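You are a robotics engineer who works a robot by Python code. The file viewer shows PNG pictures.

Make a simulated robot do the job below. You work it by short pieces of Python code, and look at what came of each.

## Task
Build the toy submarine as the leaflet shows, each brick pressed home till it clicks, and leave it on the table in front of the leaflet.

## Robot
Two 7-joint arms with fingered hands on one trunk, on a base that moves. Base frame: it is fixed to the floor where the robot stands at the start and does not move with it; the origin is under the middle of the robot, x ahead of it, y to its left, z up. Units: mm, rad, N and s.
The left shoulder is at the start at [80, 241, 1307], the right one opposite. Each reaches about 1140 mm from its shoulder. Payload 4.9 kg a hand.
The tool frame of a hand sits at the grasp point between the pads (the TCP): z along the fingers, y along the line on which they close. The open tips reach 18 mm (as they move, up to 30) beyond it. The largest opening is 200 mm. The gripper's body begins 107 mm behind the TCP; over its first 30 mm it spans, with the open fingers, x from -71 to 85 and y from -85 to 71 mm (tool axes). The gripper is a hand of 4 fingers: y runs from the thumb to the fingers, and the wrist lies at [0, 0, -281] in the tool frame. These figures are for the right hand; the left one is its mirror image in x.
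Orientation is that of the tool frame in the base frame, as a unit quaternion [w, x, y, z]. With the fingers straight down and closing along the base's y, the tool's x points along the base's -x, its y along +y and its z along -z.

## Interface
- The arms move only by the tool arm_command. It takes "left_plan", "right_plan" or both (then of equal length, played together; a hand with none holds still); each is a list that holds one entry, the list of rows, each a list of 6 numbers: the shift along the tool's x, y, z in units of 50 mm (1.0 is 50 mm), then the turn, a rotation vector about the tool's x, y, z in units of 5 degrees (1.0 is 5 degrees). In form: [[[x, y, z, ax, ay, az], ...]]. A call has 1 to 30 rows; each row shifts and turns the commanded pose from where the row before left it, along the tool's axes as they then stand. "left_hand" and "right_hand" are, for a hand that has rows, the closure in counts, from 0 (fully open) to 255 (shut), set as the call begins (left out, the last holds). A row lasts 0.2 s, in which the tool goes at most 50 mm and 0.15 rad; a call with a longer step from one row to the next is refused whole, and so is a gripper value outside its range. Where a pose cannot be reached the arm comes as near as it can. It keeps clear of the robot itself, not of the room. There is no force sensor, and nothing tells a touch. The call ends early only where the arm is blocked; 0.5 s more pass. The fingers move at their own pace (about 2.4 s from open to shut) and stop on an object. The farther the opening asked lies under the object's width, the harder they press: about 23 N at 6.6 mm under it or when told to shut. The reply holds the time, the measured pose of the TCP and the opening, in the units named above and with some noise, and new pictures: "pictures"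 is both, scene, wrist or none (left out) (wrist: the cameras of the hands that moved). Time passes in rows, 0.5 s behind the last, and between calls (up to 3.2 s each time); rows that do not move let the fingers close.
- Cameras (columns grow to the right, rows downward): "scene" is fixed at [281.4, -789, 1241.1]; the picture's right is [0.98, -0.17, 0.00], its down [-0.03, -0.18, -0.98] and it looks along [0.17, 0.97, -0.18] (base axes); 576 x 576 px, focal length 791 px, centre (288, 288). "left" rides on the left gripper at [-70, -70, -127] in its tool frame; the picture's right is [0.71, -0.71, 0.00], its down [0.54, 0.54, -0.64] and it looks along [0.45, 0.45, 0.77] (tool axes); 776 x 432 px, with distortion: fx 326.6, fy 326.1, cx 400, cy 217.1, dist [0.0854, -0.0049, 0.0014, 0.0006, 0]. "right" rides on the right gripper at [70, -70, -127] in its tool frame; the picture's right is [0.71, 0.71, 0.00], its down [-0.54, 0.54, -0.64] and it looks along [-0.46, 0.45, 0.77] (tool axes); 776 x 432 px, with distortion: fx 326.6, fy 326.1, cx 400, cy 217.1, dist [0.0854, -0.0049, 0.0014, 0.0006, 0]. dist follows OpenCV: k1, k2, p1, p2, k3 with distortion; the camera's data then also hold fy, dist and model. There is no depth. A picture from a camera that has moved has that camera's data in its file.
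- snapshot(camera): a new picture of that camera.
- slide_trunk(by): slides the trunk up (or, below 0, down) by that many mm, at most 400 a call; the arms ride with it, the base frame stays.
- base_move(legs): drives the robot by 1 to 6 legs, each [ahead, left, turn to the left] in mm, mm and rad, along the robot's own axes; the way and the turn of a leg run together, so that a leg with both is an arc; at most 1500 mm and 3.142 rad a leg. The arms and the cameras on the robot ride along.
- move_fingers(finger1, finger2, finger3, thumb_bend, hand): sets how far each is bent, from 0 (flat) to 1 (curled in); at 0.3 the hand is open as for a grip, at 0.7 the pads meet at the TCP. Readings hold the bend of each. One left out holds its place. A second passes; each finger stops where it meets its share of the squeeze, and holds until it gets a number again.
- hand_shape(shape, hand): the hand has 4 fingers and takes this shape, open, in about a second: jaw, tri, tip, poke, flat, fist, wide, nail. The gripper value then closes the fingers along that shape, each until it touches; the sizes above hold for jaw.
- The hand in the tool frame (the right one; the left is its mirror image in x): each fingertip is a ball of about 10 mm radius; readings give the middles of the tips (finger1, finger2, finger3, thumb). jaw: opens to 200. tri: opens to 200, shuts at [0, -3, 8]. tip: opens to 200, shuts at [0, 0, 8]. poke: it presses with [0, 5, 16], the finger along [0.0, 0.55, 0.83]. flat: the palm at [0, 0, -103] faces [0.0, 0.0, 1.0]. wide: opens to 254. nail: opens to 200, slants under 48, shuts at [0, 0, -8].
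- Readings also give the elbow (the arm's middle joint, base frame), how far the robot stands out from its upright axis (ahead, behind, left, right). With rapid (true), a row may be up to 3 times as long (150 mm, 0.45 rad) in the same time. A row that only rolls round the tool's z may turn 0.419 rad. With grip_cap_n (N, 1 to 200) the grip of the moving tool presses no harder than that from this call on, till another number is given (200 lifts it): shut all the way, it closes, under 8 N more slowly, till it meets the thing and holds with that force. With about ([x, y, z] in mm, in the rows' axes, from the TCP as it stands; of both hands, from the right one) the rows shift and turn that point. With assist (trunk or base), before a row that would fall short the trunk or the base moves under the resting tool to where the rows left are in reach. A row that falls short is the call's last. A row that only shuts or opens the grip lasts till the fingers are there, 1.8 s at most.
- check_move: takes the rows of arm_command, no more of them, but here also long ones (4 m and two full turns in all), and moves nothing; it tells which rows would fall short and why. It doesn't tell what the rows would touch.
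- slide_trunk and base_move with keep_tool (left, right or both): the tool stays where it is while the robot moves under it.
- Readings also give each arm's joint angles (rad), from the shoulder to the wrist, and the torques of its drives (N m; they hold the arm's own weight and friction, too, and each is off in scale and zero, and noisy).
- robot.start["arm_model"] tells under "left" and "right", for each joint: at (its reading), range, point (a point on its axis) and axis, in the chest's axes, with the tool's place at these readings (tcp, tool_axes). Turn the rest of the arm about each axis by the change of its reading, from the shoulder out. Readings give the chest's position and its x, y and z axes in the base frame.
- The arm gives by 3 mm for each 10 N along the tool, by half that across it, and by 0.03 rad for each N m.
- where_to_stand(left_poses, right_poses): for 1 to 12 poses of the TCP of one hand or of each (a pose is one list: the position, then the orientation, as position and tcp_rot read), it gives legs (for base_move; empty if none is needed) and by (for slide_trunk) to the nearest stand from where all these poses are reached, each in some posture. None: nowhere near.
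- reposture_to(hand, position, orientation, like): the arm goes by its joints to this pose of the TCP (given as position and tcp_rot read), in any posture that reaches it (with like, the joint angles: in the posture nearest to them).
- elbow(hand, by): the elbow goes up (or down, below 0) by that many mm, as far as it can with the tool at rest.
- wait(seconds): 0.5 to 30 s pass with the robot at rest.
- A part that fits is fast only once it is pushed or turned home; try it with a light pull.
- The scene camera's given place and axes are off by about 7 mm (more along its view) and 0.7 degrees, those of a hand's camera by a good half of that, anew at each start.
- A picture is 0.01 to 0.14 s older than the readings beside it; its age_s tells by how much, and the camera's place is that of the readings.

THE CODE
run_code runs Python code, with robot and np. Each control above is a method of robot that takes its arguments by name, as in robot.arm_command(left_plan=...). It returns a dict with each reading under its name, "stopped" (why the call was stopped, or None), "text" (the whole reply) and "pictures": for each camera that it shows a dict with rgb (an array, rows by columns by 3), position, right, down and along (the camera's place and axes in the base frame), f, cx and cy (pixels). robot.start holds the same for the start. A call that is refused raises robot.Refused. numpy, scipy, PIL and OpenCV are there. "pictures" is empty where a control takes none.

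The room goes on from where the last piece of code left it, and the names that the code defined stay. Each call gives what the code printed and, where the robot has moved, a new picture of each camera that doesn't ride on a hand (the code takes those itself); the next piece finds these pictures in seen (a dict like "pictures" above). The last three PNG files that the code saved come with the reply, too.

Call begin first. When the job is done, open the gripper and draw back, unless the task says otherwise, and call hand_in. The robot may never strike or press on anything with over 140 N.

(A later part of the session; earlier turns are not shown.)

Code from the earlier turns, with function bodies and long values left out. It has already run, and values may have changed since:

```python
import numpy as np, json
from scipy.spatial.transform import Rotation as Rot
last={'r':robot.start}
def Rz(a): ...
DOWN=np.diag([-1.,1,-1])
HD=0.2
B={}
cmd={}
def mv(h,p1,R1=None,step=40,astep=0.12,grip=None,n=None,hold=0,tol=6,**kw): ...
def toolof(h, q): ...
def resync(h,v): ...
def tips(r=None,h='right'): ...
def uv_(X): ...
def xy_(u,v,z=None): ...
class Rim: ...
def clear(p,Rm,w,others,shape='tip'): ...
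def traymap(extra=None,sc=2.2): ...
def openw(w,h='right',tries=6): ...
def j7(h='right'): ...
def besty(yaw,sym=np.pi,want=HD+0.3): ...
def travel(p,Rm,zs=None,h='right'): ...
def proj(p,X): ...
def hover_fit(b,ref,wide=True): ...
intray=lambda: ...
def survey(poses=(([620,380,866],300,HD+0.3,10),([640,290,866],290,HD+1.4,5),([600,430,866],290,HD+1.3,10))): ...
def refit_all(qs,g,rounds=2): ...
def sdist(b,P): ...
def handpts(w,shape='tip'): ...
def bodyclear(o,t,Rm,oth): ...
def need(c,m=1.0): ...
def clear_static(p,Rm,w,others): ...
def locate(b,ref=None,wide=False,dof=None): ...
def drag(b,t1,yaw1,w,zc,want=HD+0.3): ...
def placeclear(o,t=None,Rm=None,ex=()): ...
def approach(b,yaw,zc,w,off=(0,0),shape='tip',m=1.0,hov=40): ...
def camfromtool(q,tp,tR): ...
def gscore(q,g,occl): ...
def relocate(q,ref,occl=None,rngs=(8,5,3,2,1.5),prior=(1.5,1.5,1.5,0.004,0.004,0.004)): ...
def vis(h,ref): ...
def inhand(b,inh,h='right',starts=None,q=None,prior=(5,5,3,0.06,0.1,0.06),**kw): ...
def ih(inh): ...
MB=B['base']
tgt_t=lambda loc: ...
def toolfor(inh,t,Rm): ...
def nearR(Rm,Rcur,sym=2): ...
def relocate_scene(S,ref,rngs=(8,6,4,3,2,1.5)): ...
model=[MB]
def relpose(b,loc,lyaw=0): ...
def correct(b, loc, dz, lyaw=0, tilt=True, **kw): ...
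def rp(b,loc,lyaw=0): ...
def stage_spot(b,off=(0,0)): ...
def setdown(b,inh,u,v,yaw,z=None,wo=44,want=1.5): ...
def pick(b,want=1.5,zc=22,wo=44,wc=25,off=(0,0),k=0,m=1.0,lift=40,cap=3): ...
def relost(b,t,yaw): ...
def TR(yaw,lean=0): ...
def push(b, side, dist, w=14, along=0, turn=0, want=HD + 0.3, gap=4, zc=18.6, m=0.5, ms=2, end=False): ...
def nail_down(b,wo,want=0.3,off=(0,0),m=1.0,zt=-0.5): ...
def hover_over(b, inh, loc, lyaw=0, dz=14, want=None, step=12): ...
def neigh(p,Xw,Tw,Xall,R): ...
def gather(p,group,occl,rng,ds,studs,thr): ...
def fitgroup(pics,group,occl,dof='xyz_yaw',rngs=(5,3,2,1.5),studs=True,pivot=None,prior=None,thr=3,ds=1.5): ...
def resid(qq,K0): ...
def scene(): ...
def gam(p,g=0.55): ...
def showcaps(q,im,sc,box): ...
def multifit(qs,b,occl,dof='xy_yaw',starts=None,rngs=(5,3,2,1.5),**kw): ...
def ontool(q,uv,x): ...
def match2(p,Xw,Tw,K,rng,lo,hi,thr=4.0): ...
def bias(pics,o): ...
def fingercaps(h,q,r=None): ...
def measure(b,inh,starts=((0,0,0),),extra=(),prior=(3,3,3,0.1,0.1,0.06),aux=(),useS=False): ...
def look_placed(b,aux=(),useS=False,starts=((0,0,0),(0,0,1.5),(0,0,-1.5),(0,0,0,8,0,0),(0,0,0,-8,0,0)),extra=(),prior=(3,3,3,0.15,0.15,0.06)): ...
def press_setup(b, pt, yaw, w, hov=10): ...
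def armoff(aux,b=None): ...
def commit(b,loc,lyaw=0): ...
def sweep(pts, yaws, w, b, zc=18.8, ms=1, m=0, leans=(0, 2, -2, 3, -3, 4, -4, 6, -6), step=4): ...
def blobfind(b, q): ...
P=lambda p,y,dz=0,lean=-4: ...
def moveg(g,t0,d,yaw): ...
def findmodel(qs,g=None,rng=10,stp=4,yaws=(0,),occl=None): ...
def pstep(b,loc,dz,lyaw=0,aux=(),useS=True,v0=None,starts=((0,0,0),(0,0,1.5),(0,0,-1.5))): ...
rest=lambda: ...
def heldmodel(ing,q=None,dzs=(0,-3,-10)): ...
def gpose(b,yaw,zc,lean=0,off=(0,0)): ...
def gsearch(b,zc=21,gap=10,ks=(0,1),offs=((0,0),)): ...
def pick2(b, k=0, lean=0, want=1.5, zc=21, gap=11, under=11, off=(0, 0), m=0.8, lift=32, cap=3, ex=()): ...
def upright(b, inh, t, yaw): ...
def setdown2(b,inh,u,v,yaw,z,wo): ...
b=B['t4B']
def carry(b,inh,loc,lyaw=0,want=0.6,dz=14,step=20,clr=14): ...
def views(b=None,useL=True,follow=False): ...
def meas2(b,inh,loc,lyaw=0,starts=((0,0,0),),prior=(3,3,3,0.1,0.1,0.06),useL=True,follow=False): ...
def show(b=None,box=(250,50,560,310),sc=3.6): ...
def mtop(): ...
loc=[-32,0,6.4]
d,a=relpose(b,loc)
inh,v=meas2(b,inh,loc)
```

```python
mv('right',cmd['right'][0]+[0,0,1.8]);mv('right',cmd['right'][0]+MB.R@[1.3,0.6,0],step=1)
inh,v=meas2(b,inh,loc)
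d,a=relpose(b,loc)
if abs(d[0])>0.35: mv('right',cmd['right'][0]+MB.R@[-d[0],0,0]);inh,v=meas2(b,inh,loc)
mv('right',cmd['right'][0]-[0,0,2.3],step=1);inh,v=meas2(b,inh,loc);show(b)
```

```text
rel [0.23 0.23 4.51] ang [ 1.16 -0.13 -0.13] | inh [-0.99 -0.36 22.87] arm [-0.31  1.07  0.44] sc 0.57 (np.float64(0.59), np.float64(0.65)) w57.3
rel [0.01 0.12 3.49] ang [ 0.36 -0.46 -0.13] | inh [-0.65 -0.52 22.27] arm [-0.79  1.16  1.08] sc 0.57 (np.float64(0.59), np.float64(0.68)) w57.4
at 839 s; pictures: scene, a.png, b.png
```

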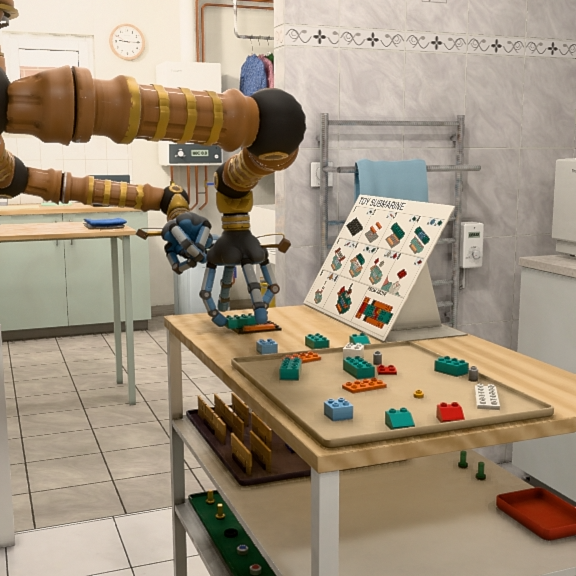

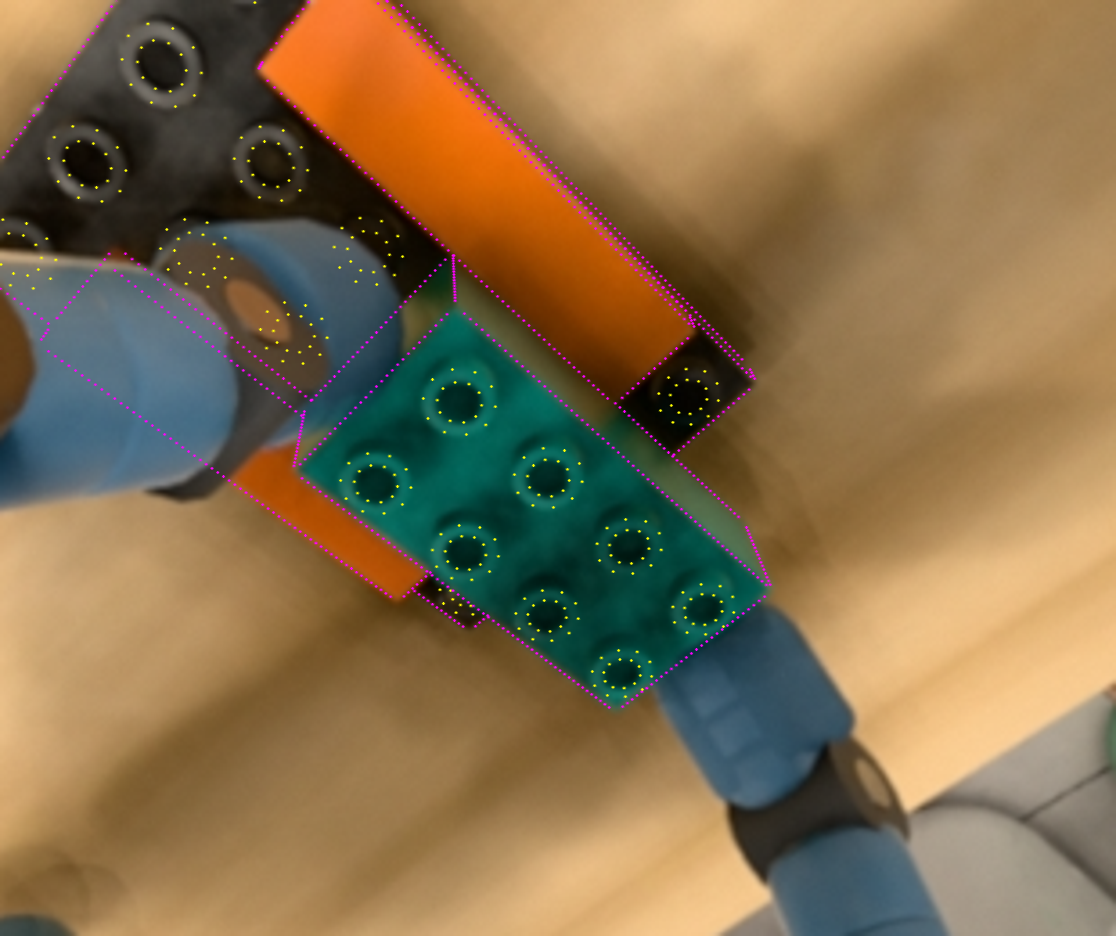

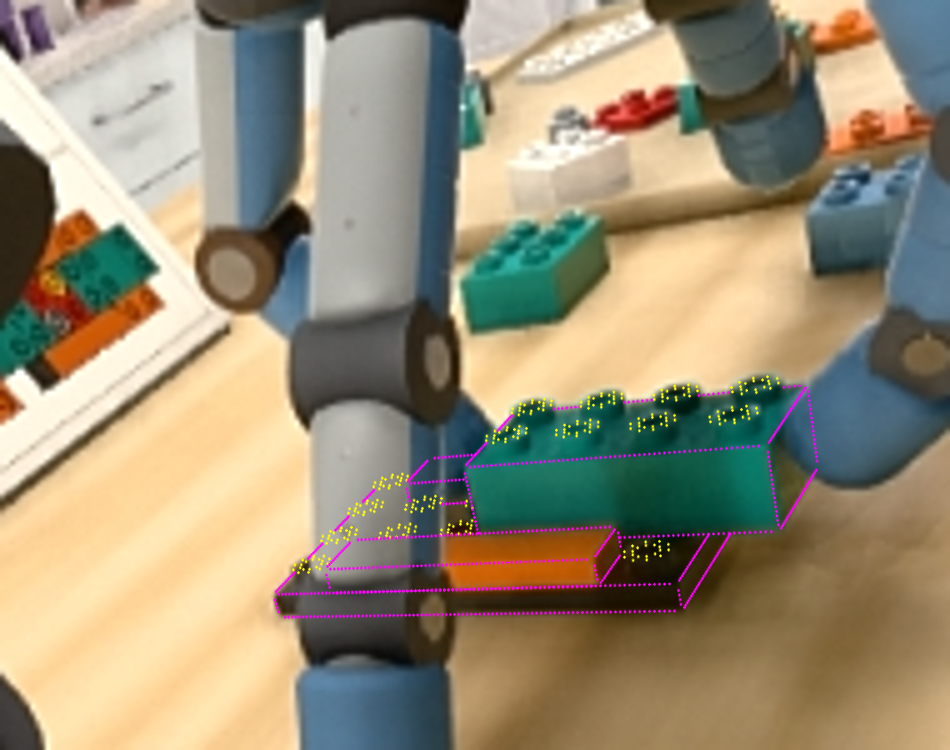

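```python
def look2(b,loc,lyaw=0,follow=False,starts=((0,0,0),(0,0,1.5),(0,0,-1.5)),prior=(3,3,3,0.15,0.15,0.06),tag=''):
    rel=(MB.R.T@(b.t-MB.t),MB.R.T@b.R)
    qs,oc,tp,tR,v=views(b,True,follow);b.t=MB.t+MB.R@rel[0];b.R=MB.R@rel[1]
    f=multifit(qs,b,oc,'all',starts=list(starts),prior=prior,rngs=(4,2.5,1.5,1.5));last['qs']=qs
    print(tag,'tcp %.1f give %s'%(tp[2]-MB.t[2],MB.R.T@v[:3]),rp(b,loc,lyaw),'sc %.2f'%f['score'],last['ms'],tips().split('| side')[0]);return v
def release(wo,up=0.8,lift=26):
    mv('right',cmd['right'][0]+[0,0,up]);openw(wo);mv('right',cmd['right'][0]+[0,0,6],step=3);mv('right',cmd['right'][0]+[0,0,lift-6],step=10)
def ppos(b,loc,pt,yaw,w,lyaw=0,hov=5,tilt=0):
    # pt: the point (model axes) under the middle of the two tips, at the height where their undersides touch
    Rm=Rz(yaw)@DOWN@Rot.from_euler('x',tilt,degrees=True).as_matrix();G=lambda h:tgt_t(pt)+[0,0,9.3+h]-Rm@[0,0,8]
    p0,R0=cmd['right'];zs=max(p0[2],G(14)[2])
    if zs>p0[2]+1: mv('right',[p0[0],p0[1],zs],step=10)
    mv('right',[G(0)[0],G(0)[1],zs],Rm,step=20)
    if last['r']['right_shape']!='tip': last['r']=robot.hand_shape(shape='tip',hand='right')
    openw(w);mv('right',G(hov+4),step=8);v=look2(b,loc,lyaw,follow=True,tag='over');resync('right',v)
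    mv('right',G(hov),Rm,step=3);v=look2(b,loc,lyaw,tag='near');resync('right',v*[1,1,1,0,0,0]);mv('right',G(1),Rm,step=2)
def pdown(b,loc,dz,lyaw=0):
    mv('right',cmd['right'][0]-[0,0,dz],step=2,tol=30);return look2(b,loc,lyaw,tag='press')
release(76)
ppos(b,loc,[-32,0,6.4+3.4+19.2+1.6],HD+np.pi/2,12)
for dz in (3,3): v=pdown(b,loc,dz)
show(b)
```

```text
follow (np.float64(0.6843353442889379), array([-0.2, -0.1,  0. ]))
over tcp 57.1 give [-0.58  0.54  0.18] rel [-0.16  0.12  3.48] ang [ 0.46 -0.03  0.01] sc 0.54 (np.float64(0.68), np.float64(0.77)) 849.0 w12.0 | 16.8,7.8  -15.4,8.6 
near tcp 52.9 give [-0.15  0.41 -0.02] rel [-0.19  0.15  3.47] ang [ 0.58 -0.07 -0.09] sc 0.53 (np.float64(0.68), np.float64(0.77)) 849.9 w12.0 | 16.8,7.8  -15.4,8.6 
press tcp 46.6 give [-1.01  0.46  0.68] rel [-0.18  0.2   3.5 ] ang [ 0.59 -0.23 -0.05] sc 0.55 (np.float64(0.68), np.float64(0.73)) 851.9 w12.0 | 16.8,7.8  -15.4,8.6 
press tcp 45.6 give [-1.31  0.75  2.7 ] rel [-0.19  0.16  3.27] ang [0.32 0.05 0.01] sc 0.54 (np.float64(0.69), np.float64(0.75)) 852.8 w12.1 | 14.9,9.1  -15.4,8.6
at 853 s; pictures: scene, a.png, b.png
```

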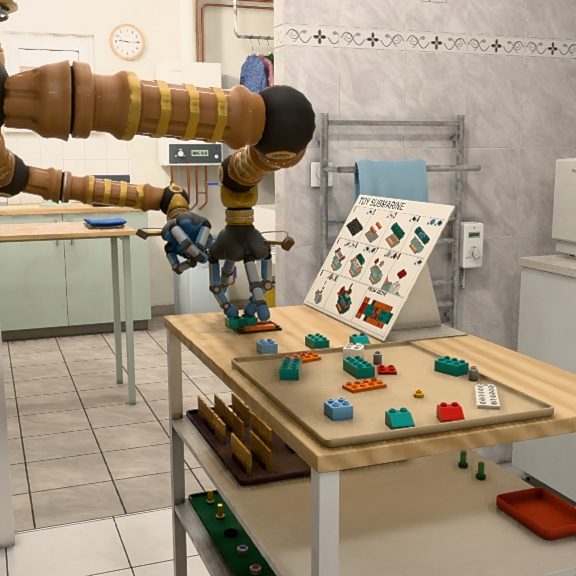

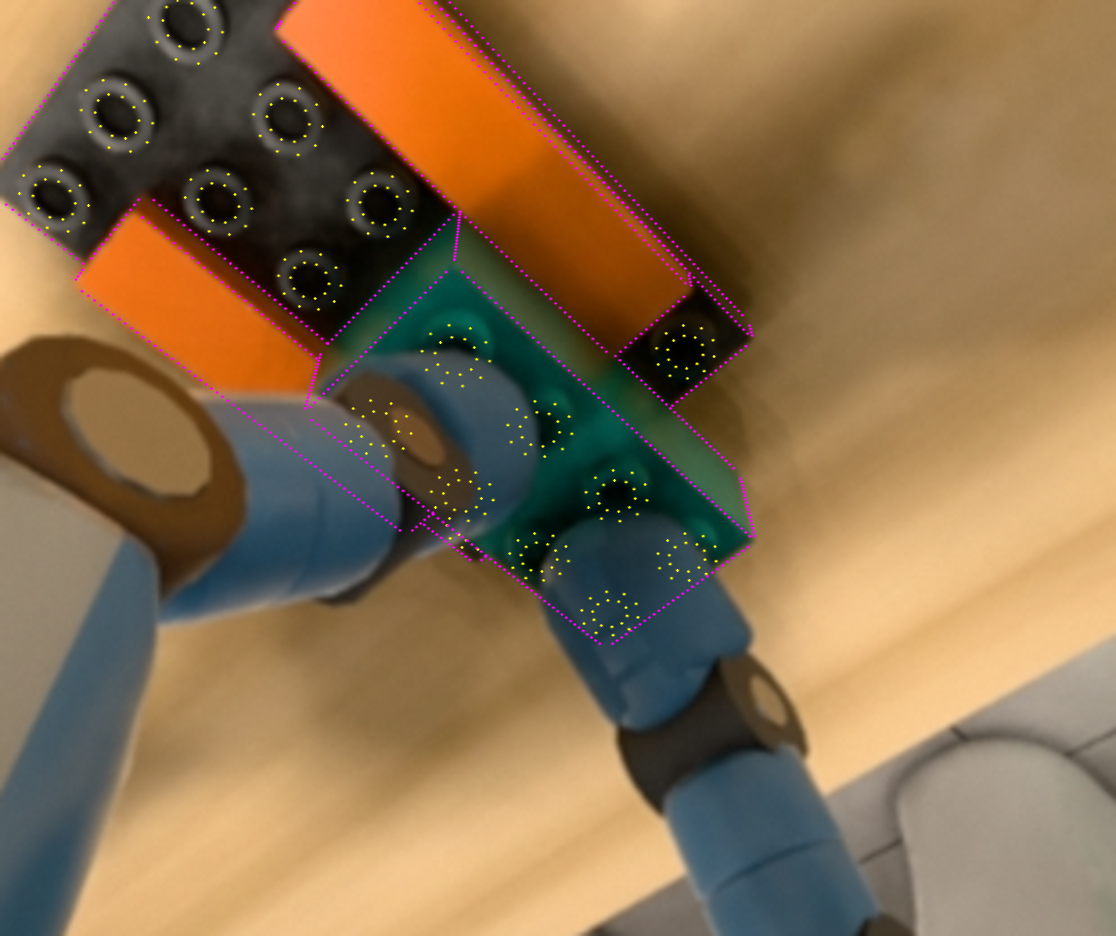

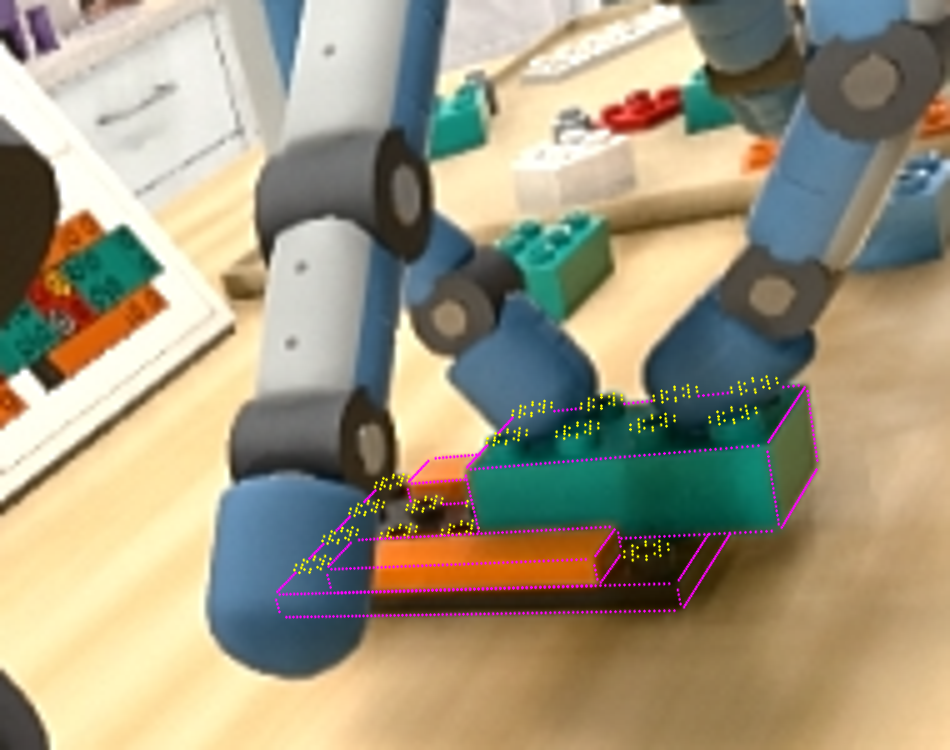

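```python
def phome(b,loc,lyaw=0,gmax=14,dz=3,extra=2.5):
    for i in range(10):
        v=pdown(b,loc,dz,lyaw);d,a=relpose(b,loc,lyaw)
        if d[2]<0.45:
            if extra: v=pdown(b,loc,extra,lyaw)
            return True
        if v[2]>gmax or np.abs(a[:2]).max()>6 or np.hypot(*d[:2])>1.5: print('halt');return False
def pup(b,loc,lyaw=0,lift=22):
    g=toolof('right',last['qs'][0])[0][2]-cmd['right'][0][2]
    mv('right',cmd['right'][0]+[0,0,g+3],step=2.5,tol=10);mv('right',cmd['right'][0]+[0,0,lift],step=10)
    look2(b,loc,lyaw,follow=True,tag='free');show(b)
print(phome(b,loc));show(b)
```

```text
press tcp 45.3 give [-1.73  0.78  5.44] rel [-0.14  0.15  2.95] ang [ 0.33 -0.35 -0.08] sc 0.52 (np.float64(0.69), np.float64(0.75)) 853.7 w11.2 | 14.0,8.3  -15.4,8.6 
press tcp 43.0 give [-1.14  0.8   6.14] rel [-0.09  0.15  0.87] ang [ 0.41 -0.77 -0.01] sc 0.49 (np.float64(0.69), np.float64(0.76)) 854.6 w12.1 | 14.5,8.2  -13.6,6.2 
press tcp 42.4 give [-1.26  0.84  8.46] rel [-0.14  0.15  0.07] ang [ 0.43  0.26 -0.01] sc 0.48 (np.float64(0.69), np.float64(0.75)) 855.5 w11.7 | 14.5,8.2  -14.6,8.1 
press tcp 42.2 give [-1.41  0.87 10.78] rel [-0.13  0.14  0.09] ang [ 0.42  0.09 -0.03] sc 0.47 (np.float64(0.69), np.float64(0.76)) 856.4 w12.9 | 14.0,6.8  -15.0,6.7 
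True
at 856 s; pictures: scene, a.png, b.png
```

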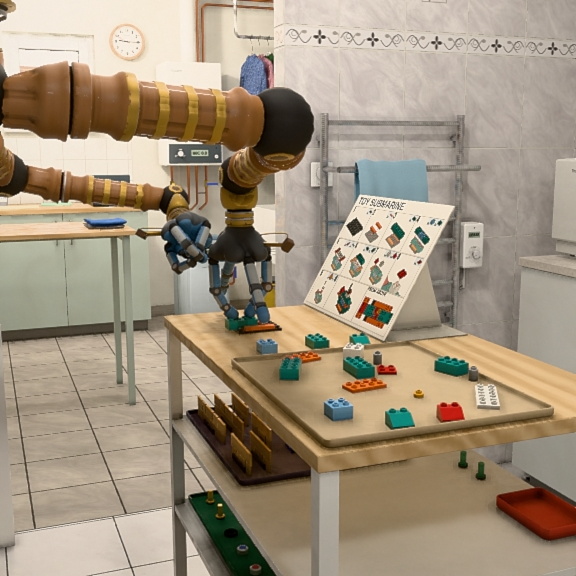

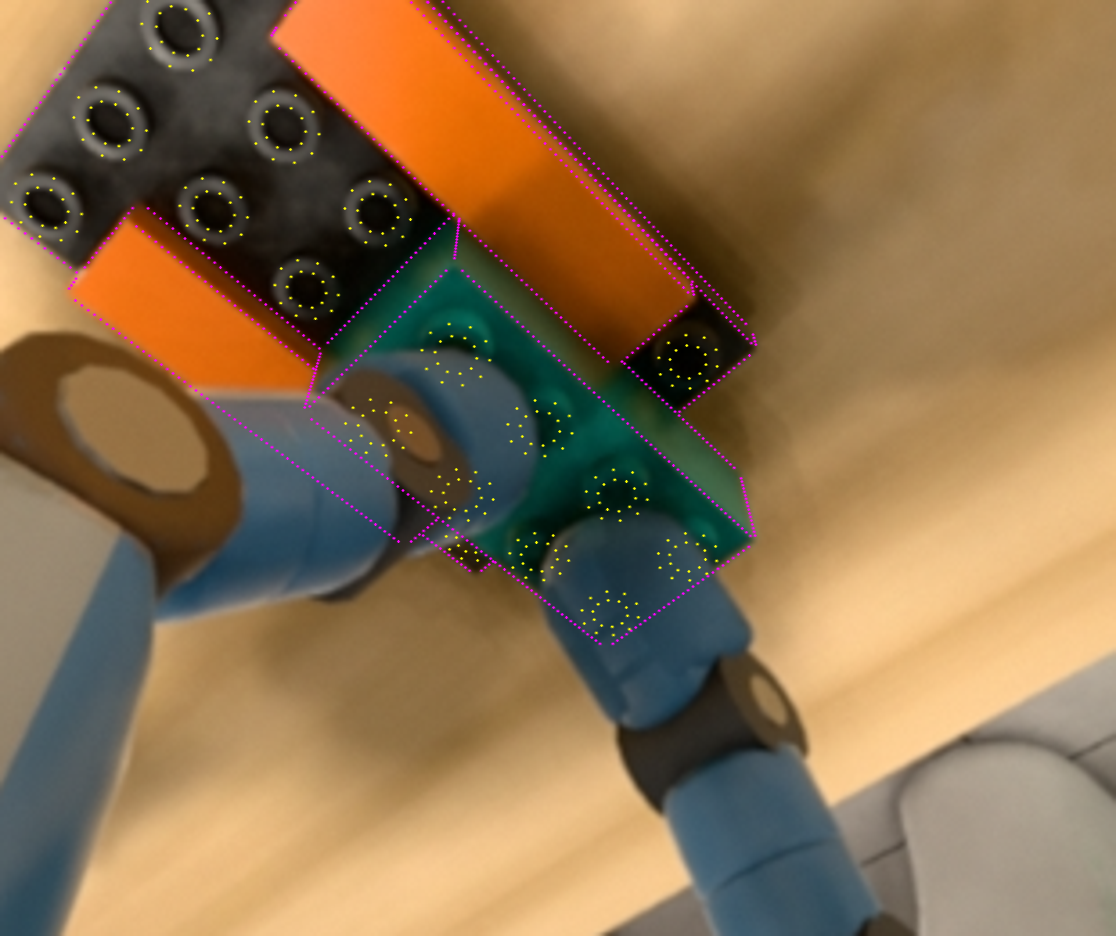

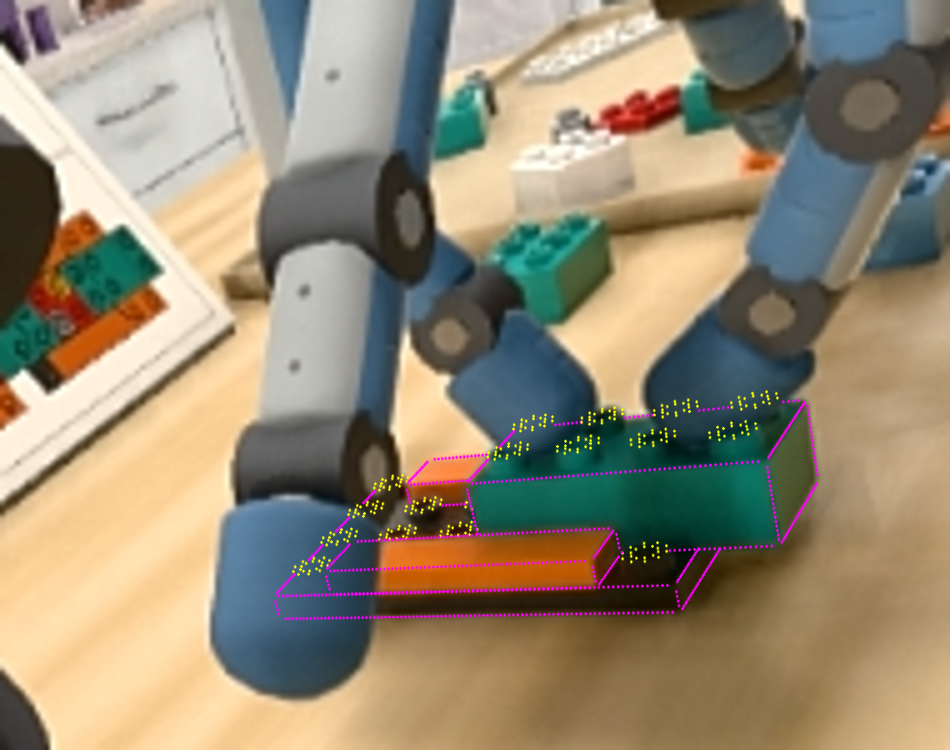

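```python
pup(b,loc);commit(b,loc)
b=B['t4A'];q,inh=pick2(b,k=0,lean=-2,want=1.3,zc=22.5)
loc=[32,0,6.4]
carry(b,inh,loc,0,want=0.3,dz=26)
inh,v=meas2(b,inh,loc,follow=True);resync('right',v);show(b)
```

```text
follow (np.float64(0.5929274951965883), array([ 2.59, -0.83,  0.  ]))
free tcp 67.4 give [ 0.46 -1.35  0.26] rel [-0.09  0.19  0.06] ang [ 0.32  0.39 -0.04] sc 0.52 (np.float64(0.64), np.float64(0.79)) 859.2 w11.5 | 16.4,8.0  -16.7,8.7 
approach t4A d [-0.14  0.42  0.  ] rot [ 0.   0.  -0.2] n 281 med 0.17 sc 0.61 sd [0.07 0.07 0.   0.   0.   0.21] arm [-1.28 -2.02 -1.02  0.05 -0.06  0.08]
clear [(25.0, 'rim'), (5.4, 'rim')] [-0.01 -0.27 -0.21  0.02 -0.02 -0.01]
closed 870.8 w29.7 | 24.8,7.7  -22.4,8.1 | side 134,-3 -132,-3 
       871.9 w29.7 | 24.8,7.7  -22.4,8.1 | side 134,-3 -132,-3
held [ 1.42 -0.48 21.28] [0.31 0.16 0.  ] score 0.64 874.1 w29.7 | 24.8,7.7  -22.4,8.1 | side 134,-3 -132,-3
tool yaw 1.31 -> 0.20
follow (np.float64(0.6674678877336696), array([-1.56, -0.91,  0.  ]))
rel [ 4.05  2.   27.16] ang [-0.07 -0.26  0.37] | inh [ 1.53 -0.75 20.9 ] arm [2.02 1.98 0.79] sc 0.58 (np.float64(0.67), np.float64(0.75)) w29.7
at 882 s; pictures: scene, a.png, b.png
```

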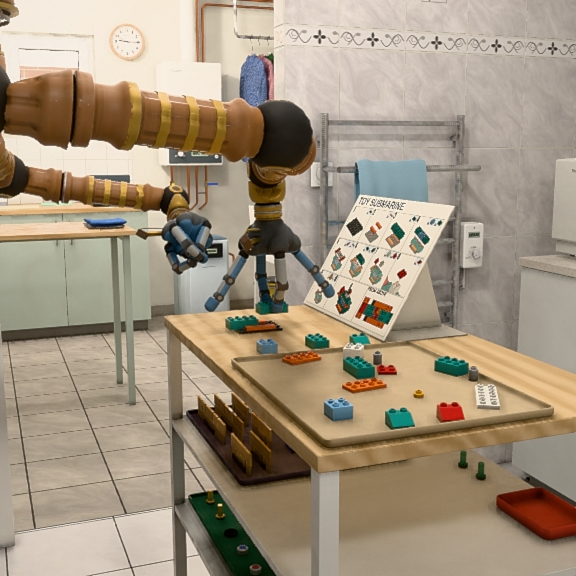

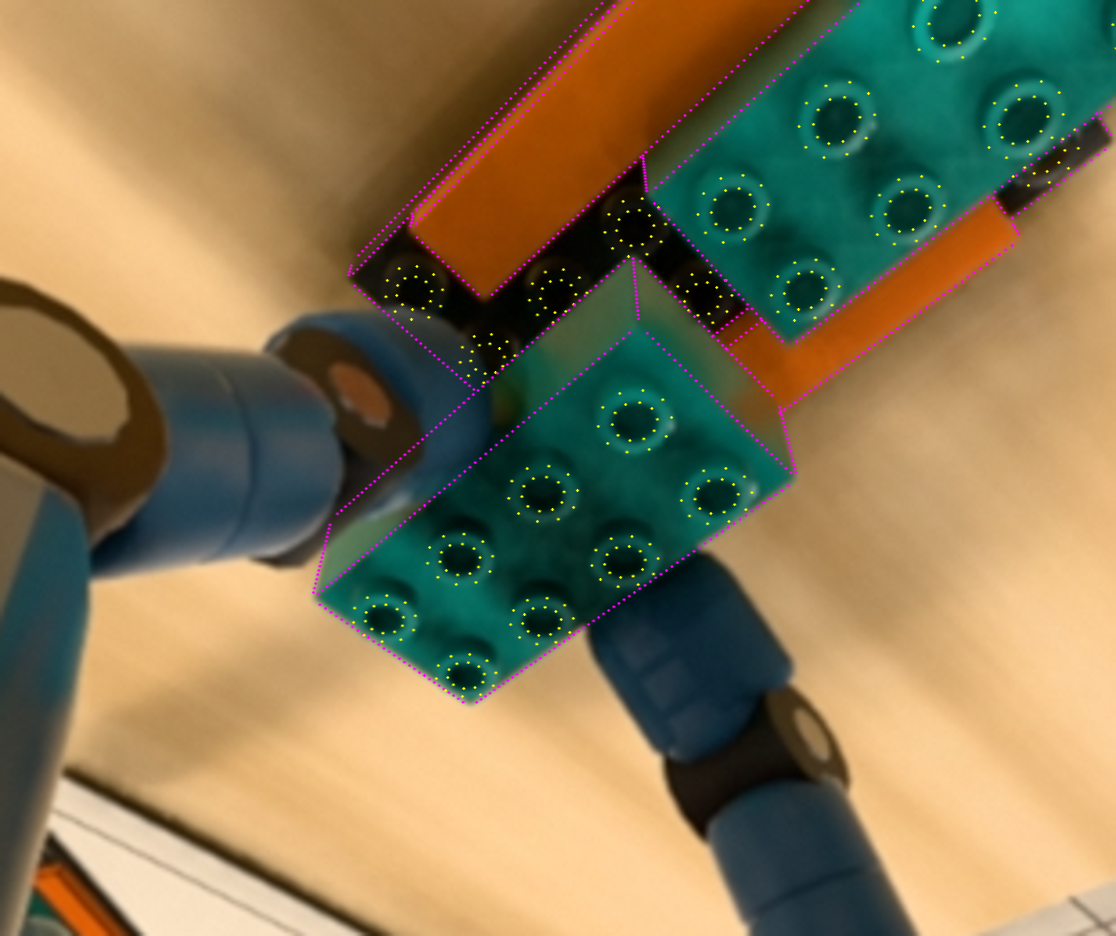

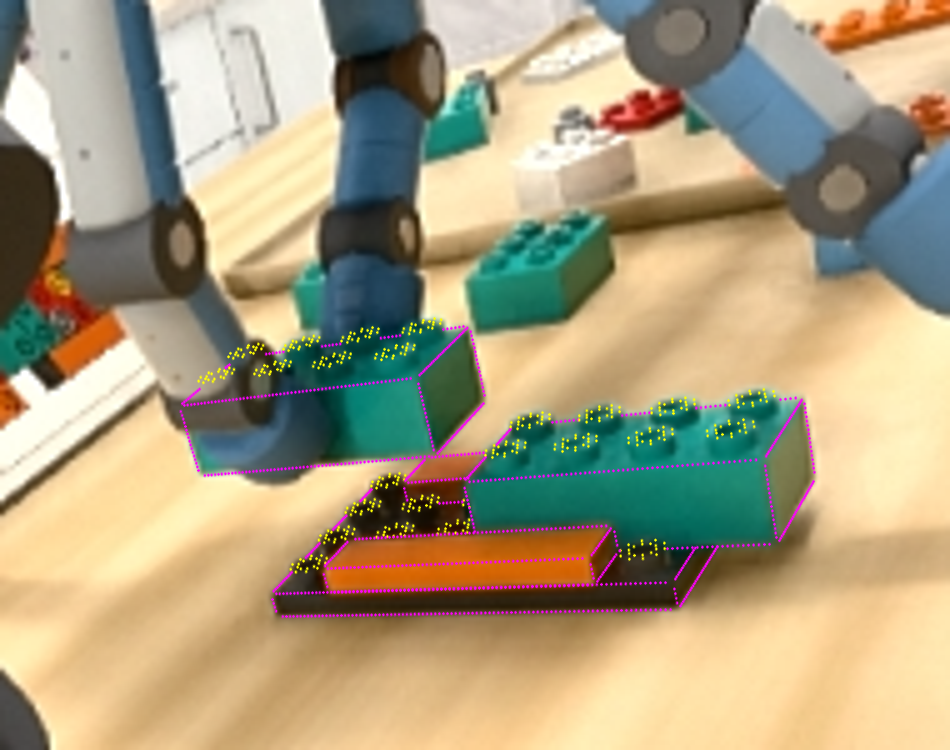

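```python
def align(b,inh,loc,dz,off=(0,0),lyaw=0,tol=(0.3,0.3,0.9),atol=0.35,n=5,tilt=True,step=3):
    l2=np.array(loc,float)+[off[0],off[1],0]
    for i in range(n):
        correct(b,l2,dz,lyaw,tilt=tilt and i==0,step=step);inh,v=meas2(b,inh,loc,lyaw);resync('right',v)
        d,a=relpose(b,l2,lyaw);d[2]-=dz
        if (np.abs(d)<tol).all() and abs(a[2])<atol: break
    return inh
inh=align(b,inh,loc,21,off=(2,0),n=1)
inh=align(b,inh,loc,7.6,off=(2,0),tol=(0.8,0.15,0.8),atol=0.25)
mv('right',cmd['right'][0]-[0,0,2.8],step=1.5);inh,v=meas2(b,inh,loc);show(b)
```

```text
rel [ 1.67 -0.32 21.34] ang [ 0.2   0.13 -0.08] | inh [ 1.47 -0.72 20.92] arm [-0.26 -0.45  0.36] sc 0.57 (np.float64(0.67), np.float64(0.73)) w29.7
rel [ 2.95 -0.24  7.69] ang [-0.14  0.05 -0.18] | inh [ 1.44 -0.59 21.11] arm [ 0.99 -0.09  0.28] sc 0.52 (np.float64(0.65), np.float64(0.75)) w29.7
rel [1.87 0.72 8.04] ang [-0.22  0.11 -0.11] | inh [ 1.43 -0.59 21.09] arm [-0.26  0.71  0.42] sc 0.52 (np.float64(0.64), np.float64(0.76)) w29.7
rel [ 1.8  -1.09  7.58] ang [-0.62  0.18 -0.03] | inh [ 1.51 -0.83 20.95] arm [ 0.07 -0.84 -0.16] sc 0.50 (np.float64(0.65), np.float64(0.75)) w29.7
rel [ 1.72 -0.12  6.78] ang [-0.53  0.15 -0.09] | inh [ 1.41 -0.69 21.13] arm [-0.31 -0.33 -0.64] sc 0.54 (np.float64(0.67), np.float64(0.76)) w29.7
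rel [2.59 0.4  7.28] ang [-0.21 -0.1   0.3 ] | inh [ 1.33 -0.47 21.25] arm [ 0.37  0.27 -0.21] sc 0.53 (np.float64(0.65), np.float64(0.75)) w29.7
rel [ 2.79 -0.37  4.88] ang [-0.5   0.24  0.3 ] | inh [ 1.52 -0.73 20.99] arm [ 0.51 -0.41  0.15] sc 0.54 (np.float64(0.66), np.float64(0.75)) w29.7
at 888 s; pictures: scene, a.png, b.png
```

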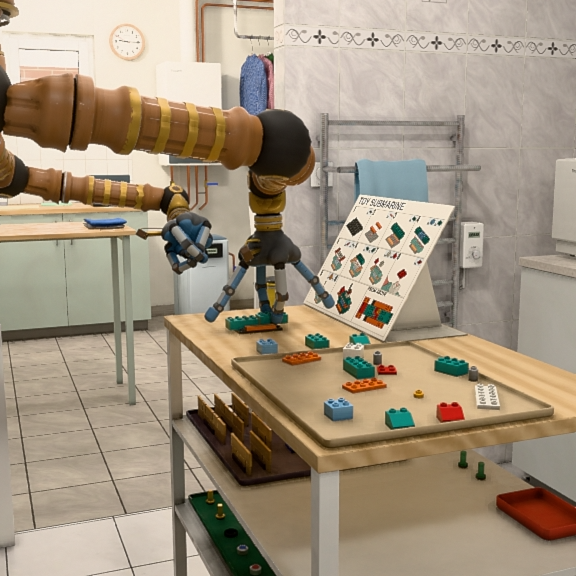

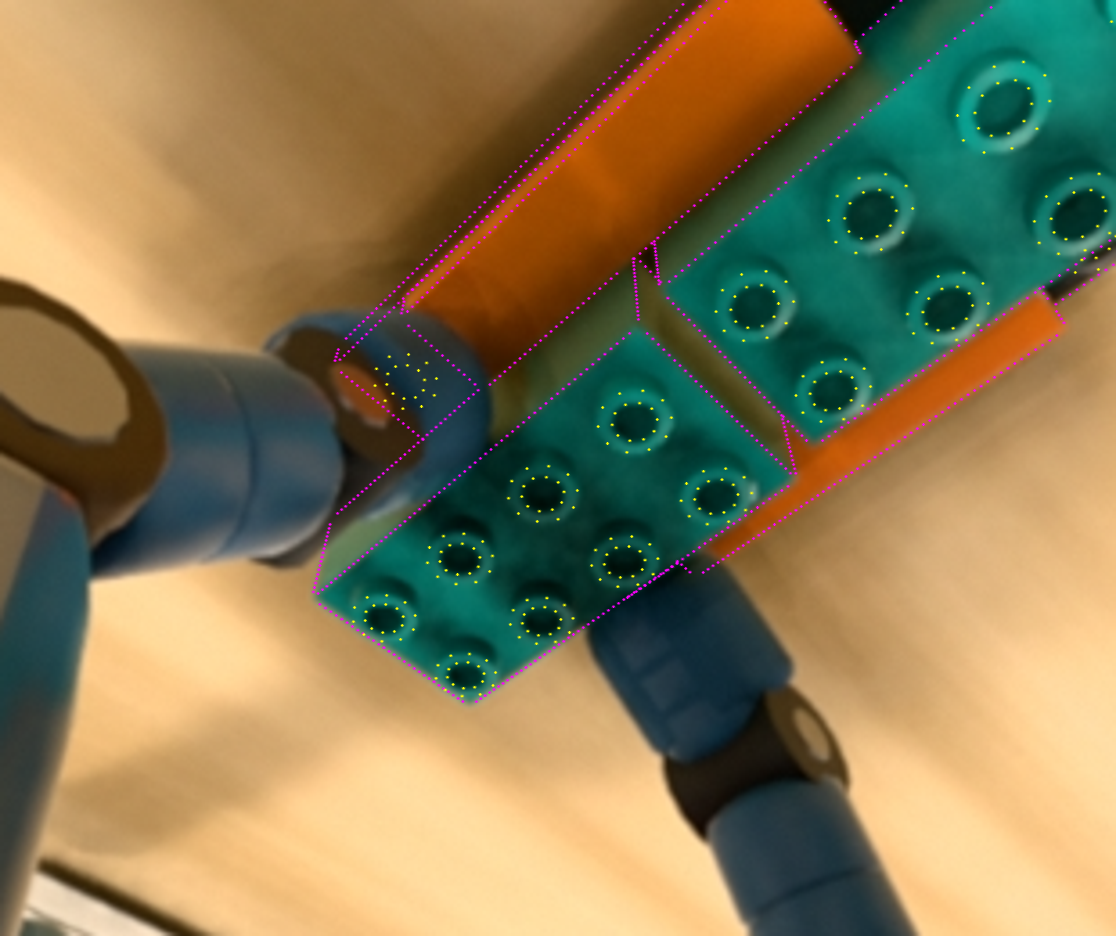

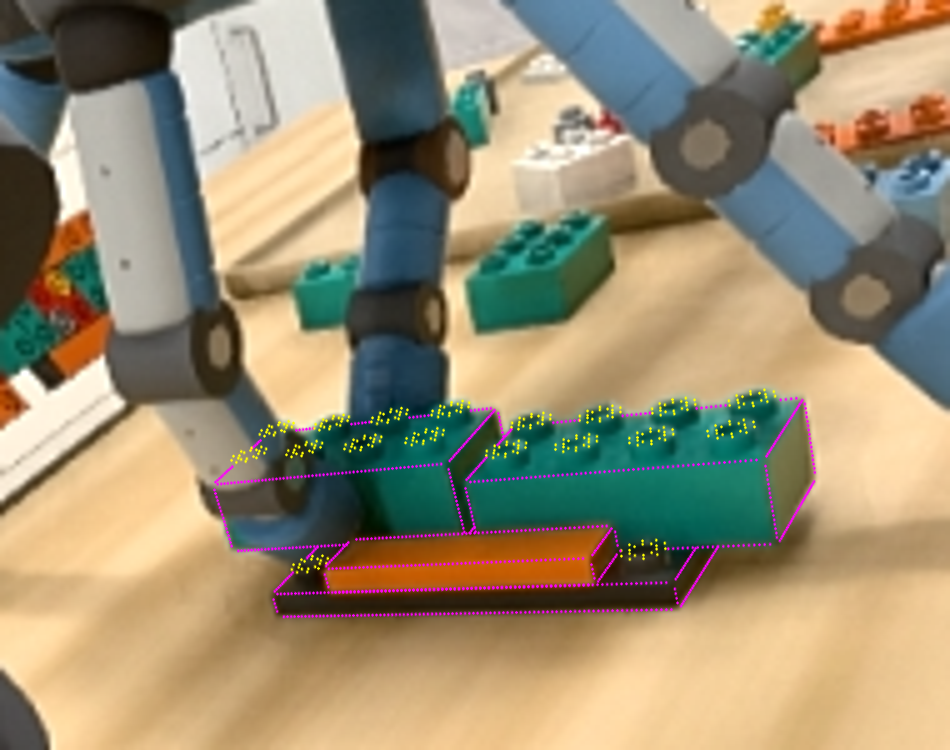

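```python
mv('right',cmd['right'][0]+MB.R@[-2.9,0.2,0],step=1);inh,v=meas2(b,inh,loc)
d,a=relpose(b,loc)
if d[0]>0.45: mv('right',cmd['right'][0]+MB.R@[-d[0],0,0]);inh,v=meas2(b,inh,loc)
d,a=relpose(b,loc)
mv('right',cmd['right'][0]-[0,0,d[2]-2.8],step=1);inh,v=meas2(b,inh,loc);show(b)
```

```text
rel [-0.04  0.05  5.09] ang [-0.66  0.25  0.5 ] | inh [ 1.61 -0.87 20.86] arm [ 0.6  -0.02  0.23] sc 0.50 (np.float64(0.61), np.float64(0.75)) w29.7
rel [-0.04 -0.15  3.65] ang [-0.41  0.45  0.23] | inh [ 1.7  -0.9  20.49] arm [ 0.78 -0.15  0.71] sc 0.51 (np.float64(0.63), np.float64(0.74)) w29.8
at 890 s; pictures: scene, a.png, b.png
```

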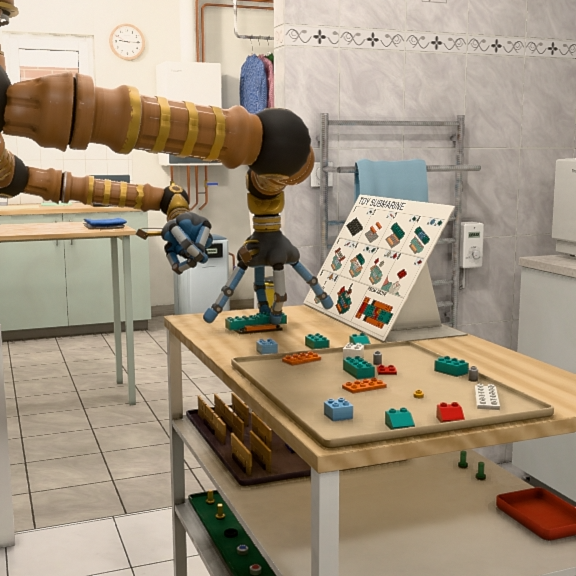

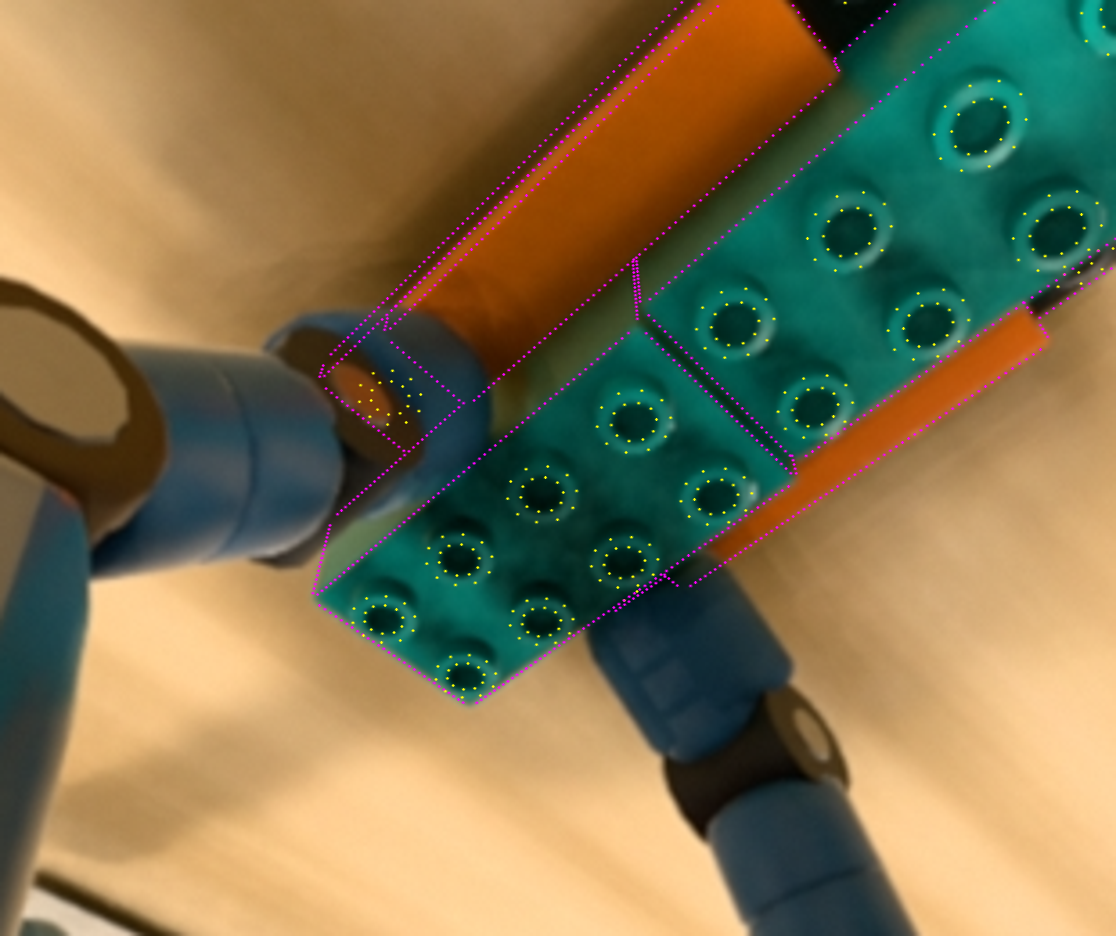

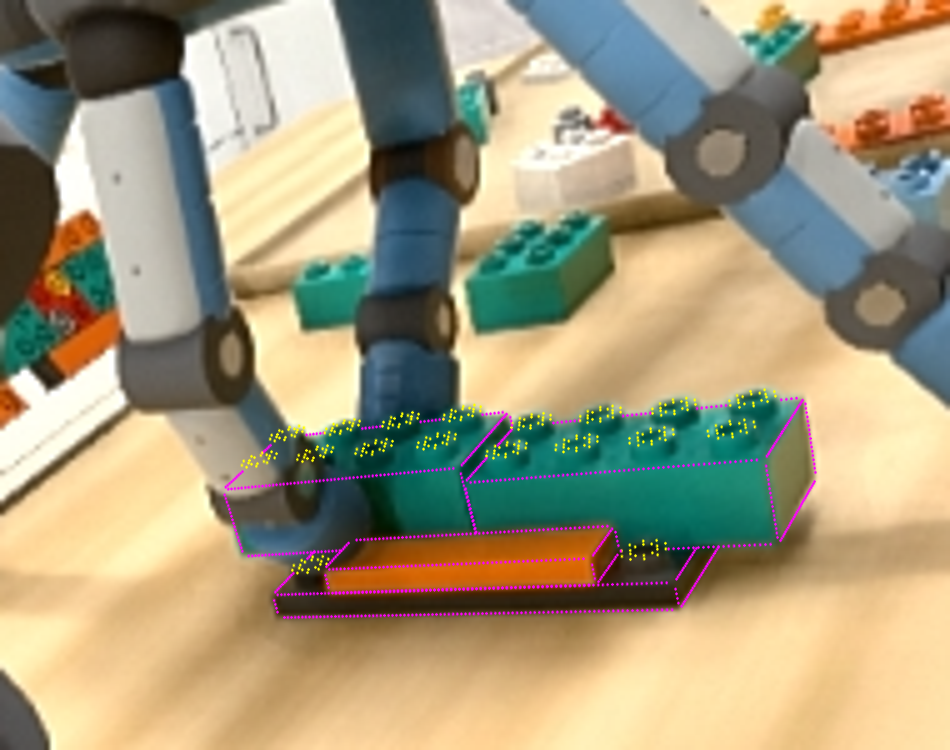

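```python
release(43,lift=30)
ppos(b,loc,[31,0,6.4+3.4+19.2],HD+np.pi/2,11)
pdown(b,loc,4)
if phome(b,loc): pup(b,loc);commit(b,loc)
show(b)
```

```text
Traceback (most recent call last):
  File "code135", line 3, in <module>
    ppos(b,loc,[31,0,6.4+3.4+19.2],HD+np.pi/2,11)
    ~~~~^^^^^^^^^^^^^^^^^^^^^^^^^^^^^^^^^^^^^^^^^
  File "code130", line 16, in ppos
    openw(w);mv('right',G(hov+4),step=8);v=look2(b,loc,lyaw,follow=True,tag='over');resync('right',v)
    ~~~~~^^^
  File "code43", line 8, in openw
    raise RuntimeError('opening '+tips())
RuntimeError: opening 909.0 w17.9 | 13.9,6.1  -15.5,6.2 | side 131,-2 -136,-5
at 909 s; pictures: scene
```

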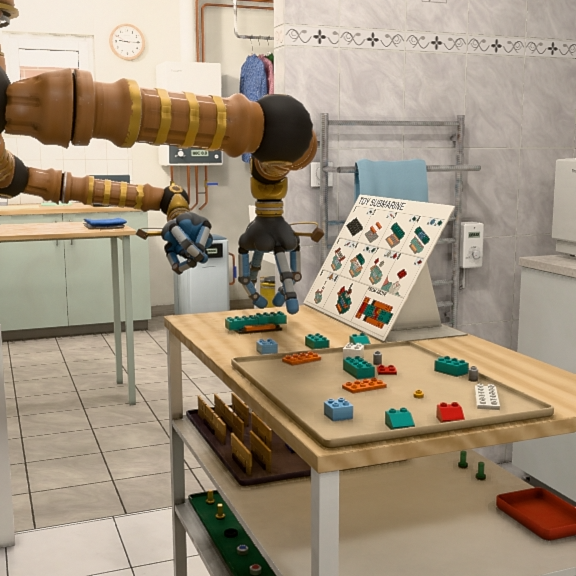

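```python
v=look2(b,loc,follow=True);show(b,box=(150,20,620,380),sc=2.6);print(last['r']['text'][:1500])
```

```text
follow (np.float64(0.48810421629699907), array([0.92, 0.33, 0.  ]))
 tcp 60.3 give [-0.24  0.04 -0.33] rel [-0.03  0.38  3.7 ] ang [0.58 0.48 0.12] sc 0.52 (np.float64(0.51), np.float64(0.74)) 909.0 w17.9 | 13.9,6.1  -15.5,6.2 
time_s: 909.0
left_position: [391.7, 1047.0, 962.5]
left_tcp_rot: [0.479, 0.763, 0.409, -0.144]
left_width: 0.0
left_shape: fist
left_bend: [0.97, 1.0, 1.0, 1.0]
left_fingertips: [[22.1, 8.3, -50.0], [0.0, -24.3, -104.6], [-31.6, 2.5, -139.8], [0.1, 7.0, -50.5]]
left_joint angles: [1.491, 1.299, -1.733, 1.55, 2.358, -1.412, -0.864]
left_joint torques: [-0.57, 28.88, 16.01, 5.21, 1.79, -0.59, 0.09]
left_elbow: [-41.2, 1205.2, 1172.5]
right_position: [526.9, 835.1, 922.8]
right_tcp_rot: [0.0, 0.773, -0.634, 0.001]
right_width: 17.9
right_shape: tip
right_bend: [0.16, 0.69, 0.11, 0.66]
right_fingertips: [[131.0, -0.1, -2.4], [-0.2, 13.9, 6.1], [-135.9, 0.8, -5.0], [-0.7, -15.5, 6.2]]
right_joint angles: [0.012, 1.484, -1.702, 1.358, 1.527, -1.424, -1.78]
right_joint torques: [-0.1, 37.82, 13.11, -1.01, -0.03, -0.3, -0.21]
right_elbow: [498.4, 429.0, 1254.8]
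trunk travel left (down, up): [-318.0, 522.0]
robot x, y, heading: [-58.2, 523.6, 0.199]
stands out: [727.0, 304.0, 759.0, 316.0]
chest position: [-76.2, 522.6, 1301.3]
chest axes: [[0.9792, 0.2022, 0.0152], [-0.2021, 0.9794, -0.003], [-0.0155, -0.0001, 0.9999]]
at 913 s; pictures: a.png, b.png
```

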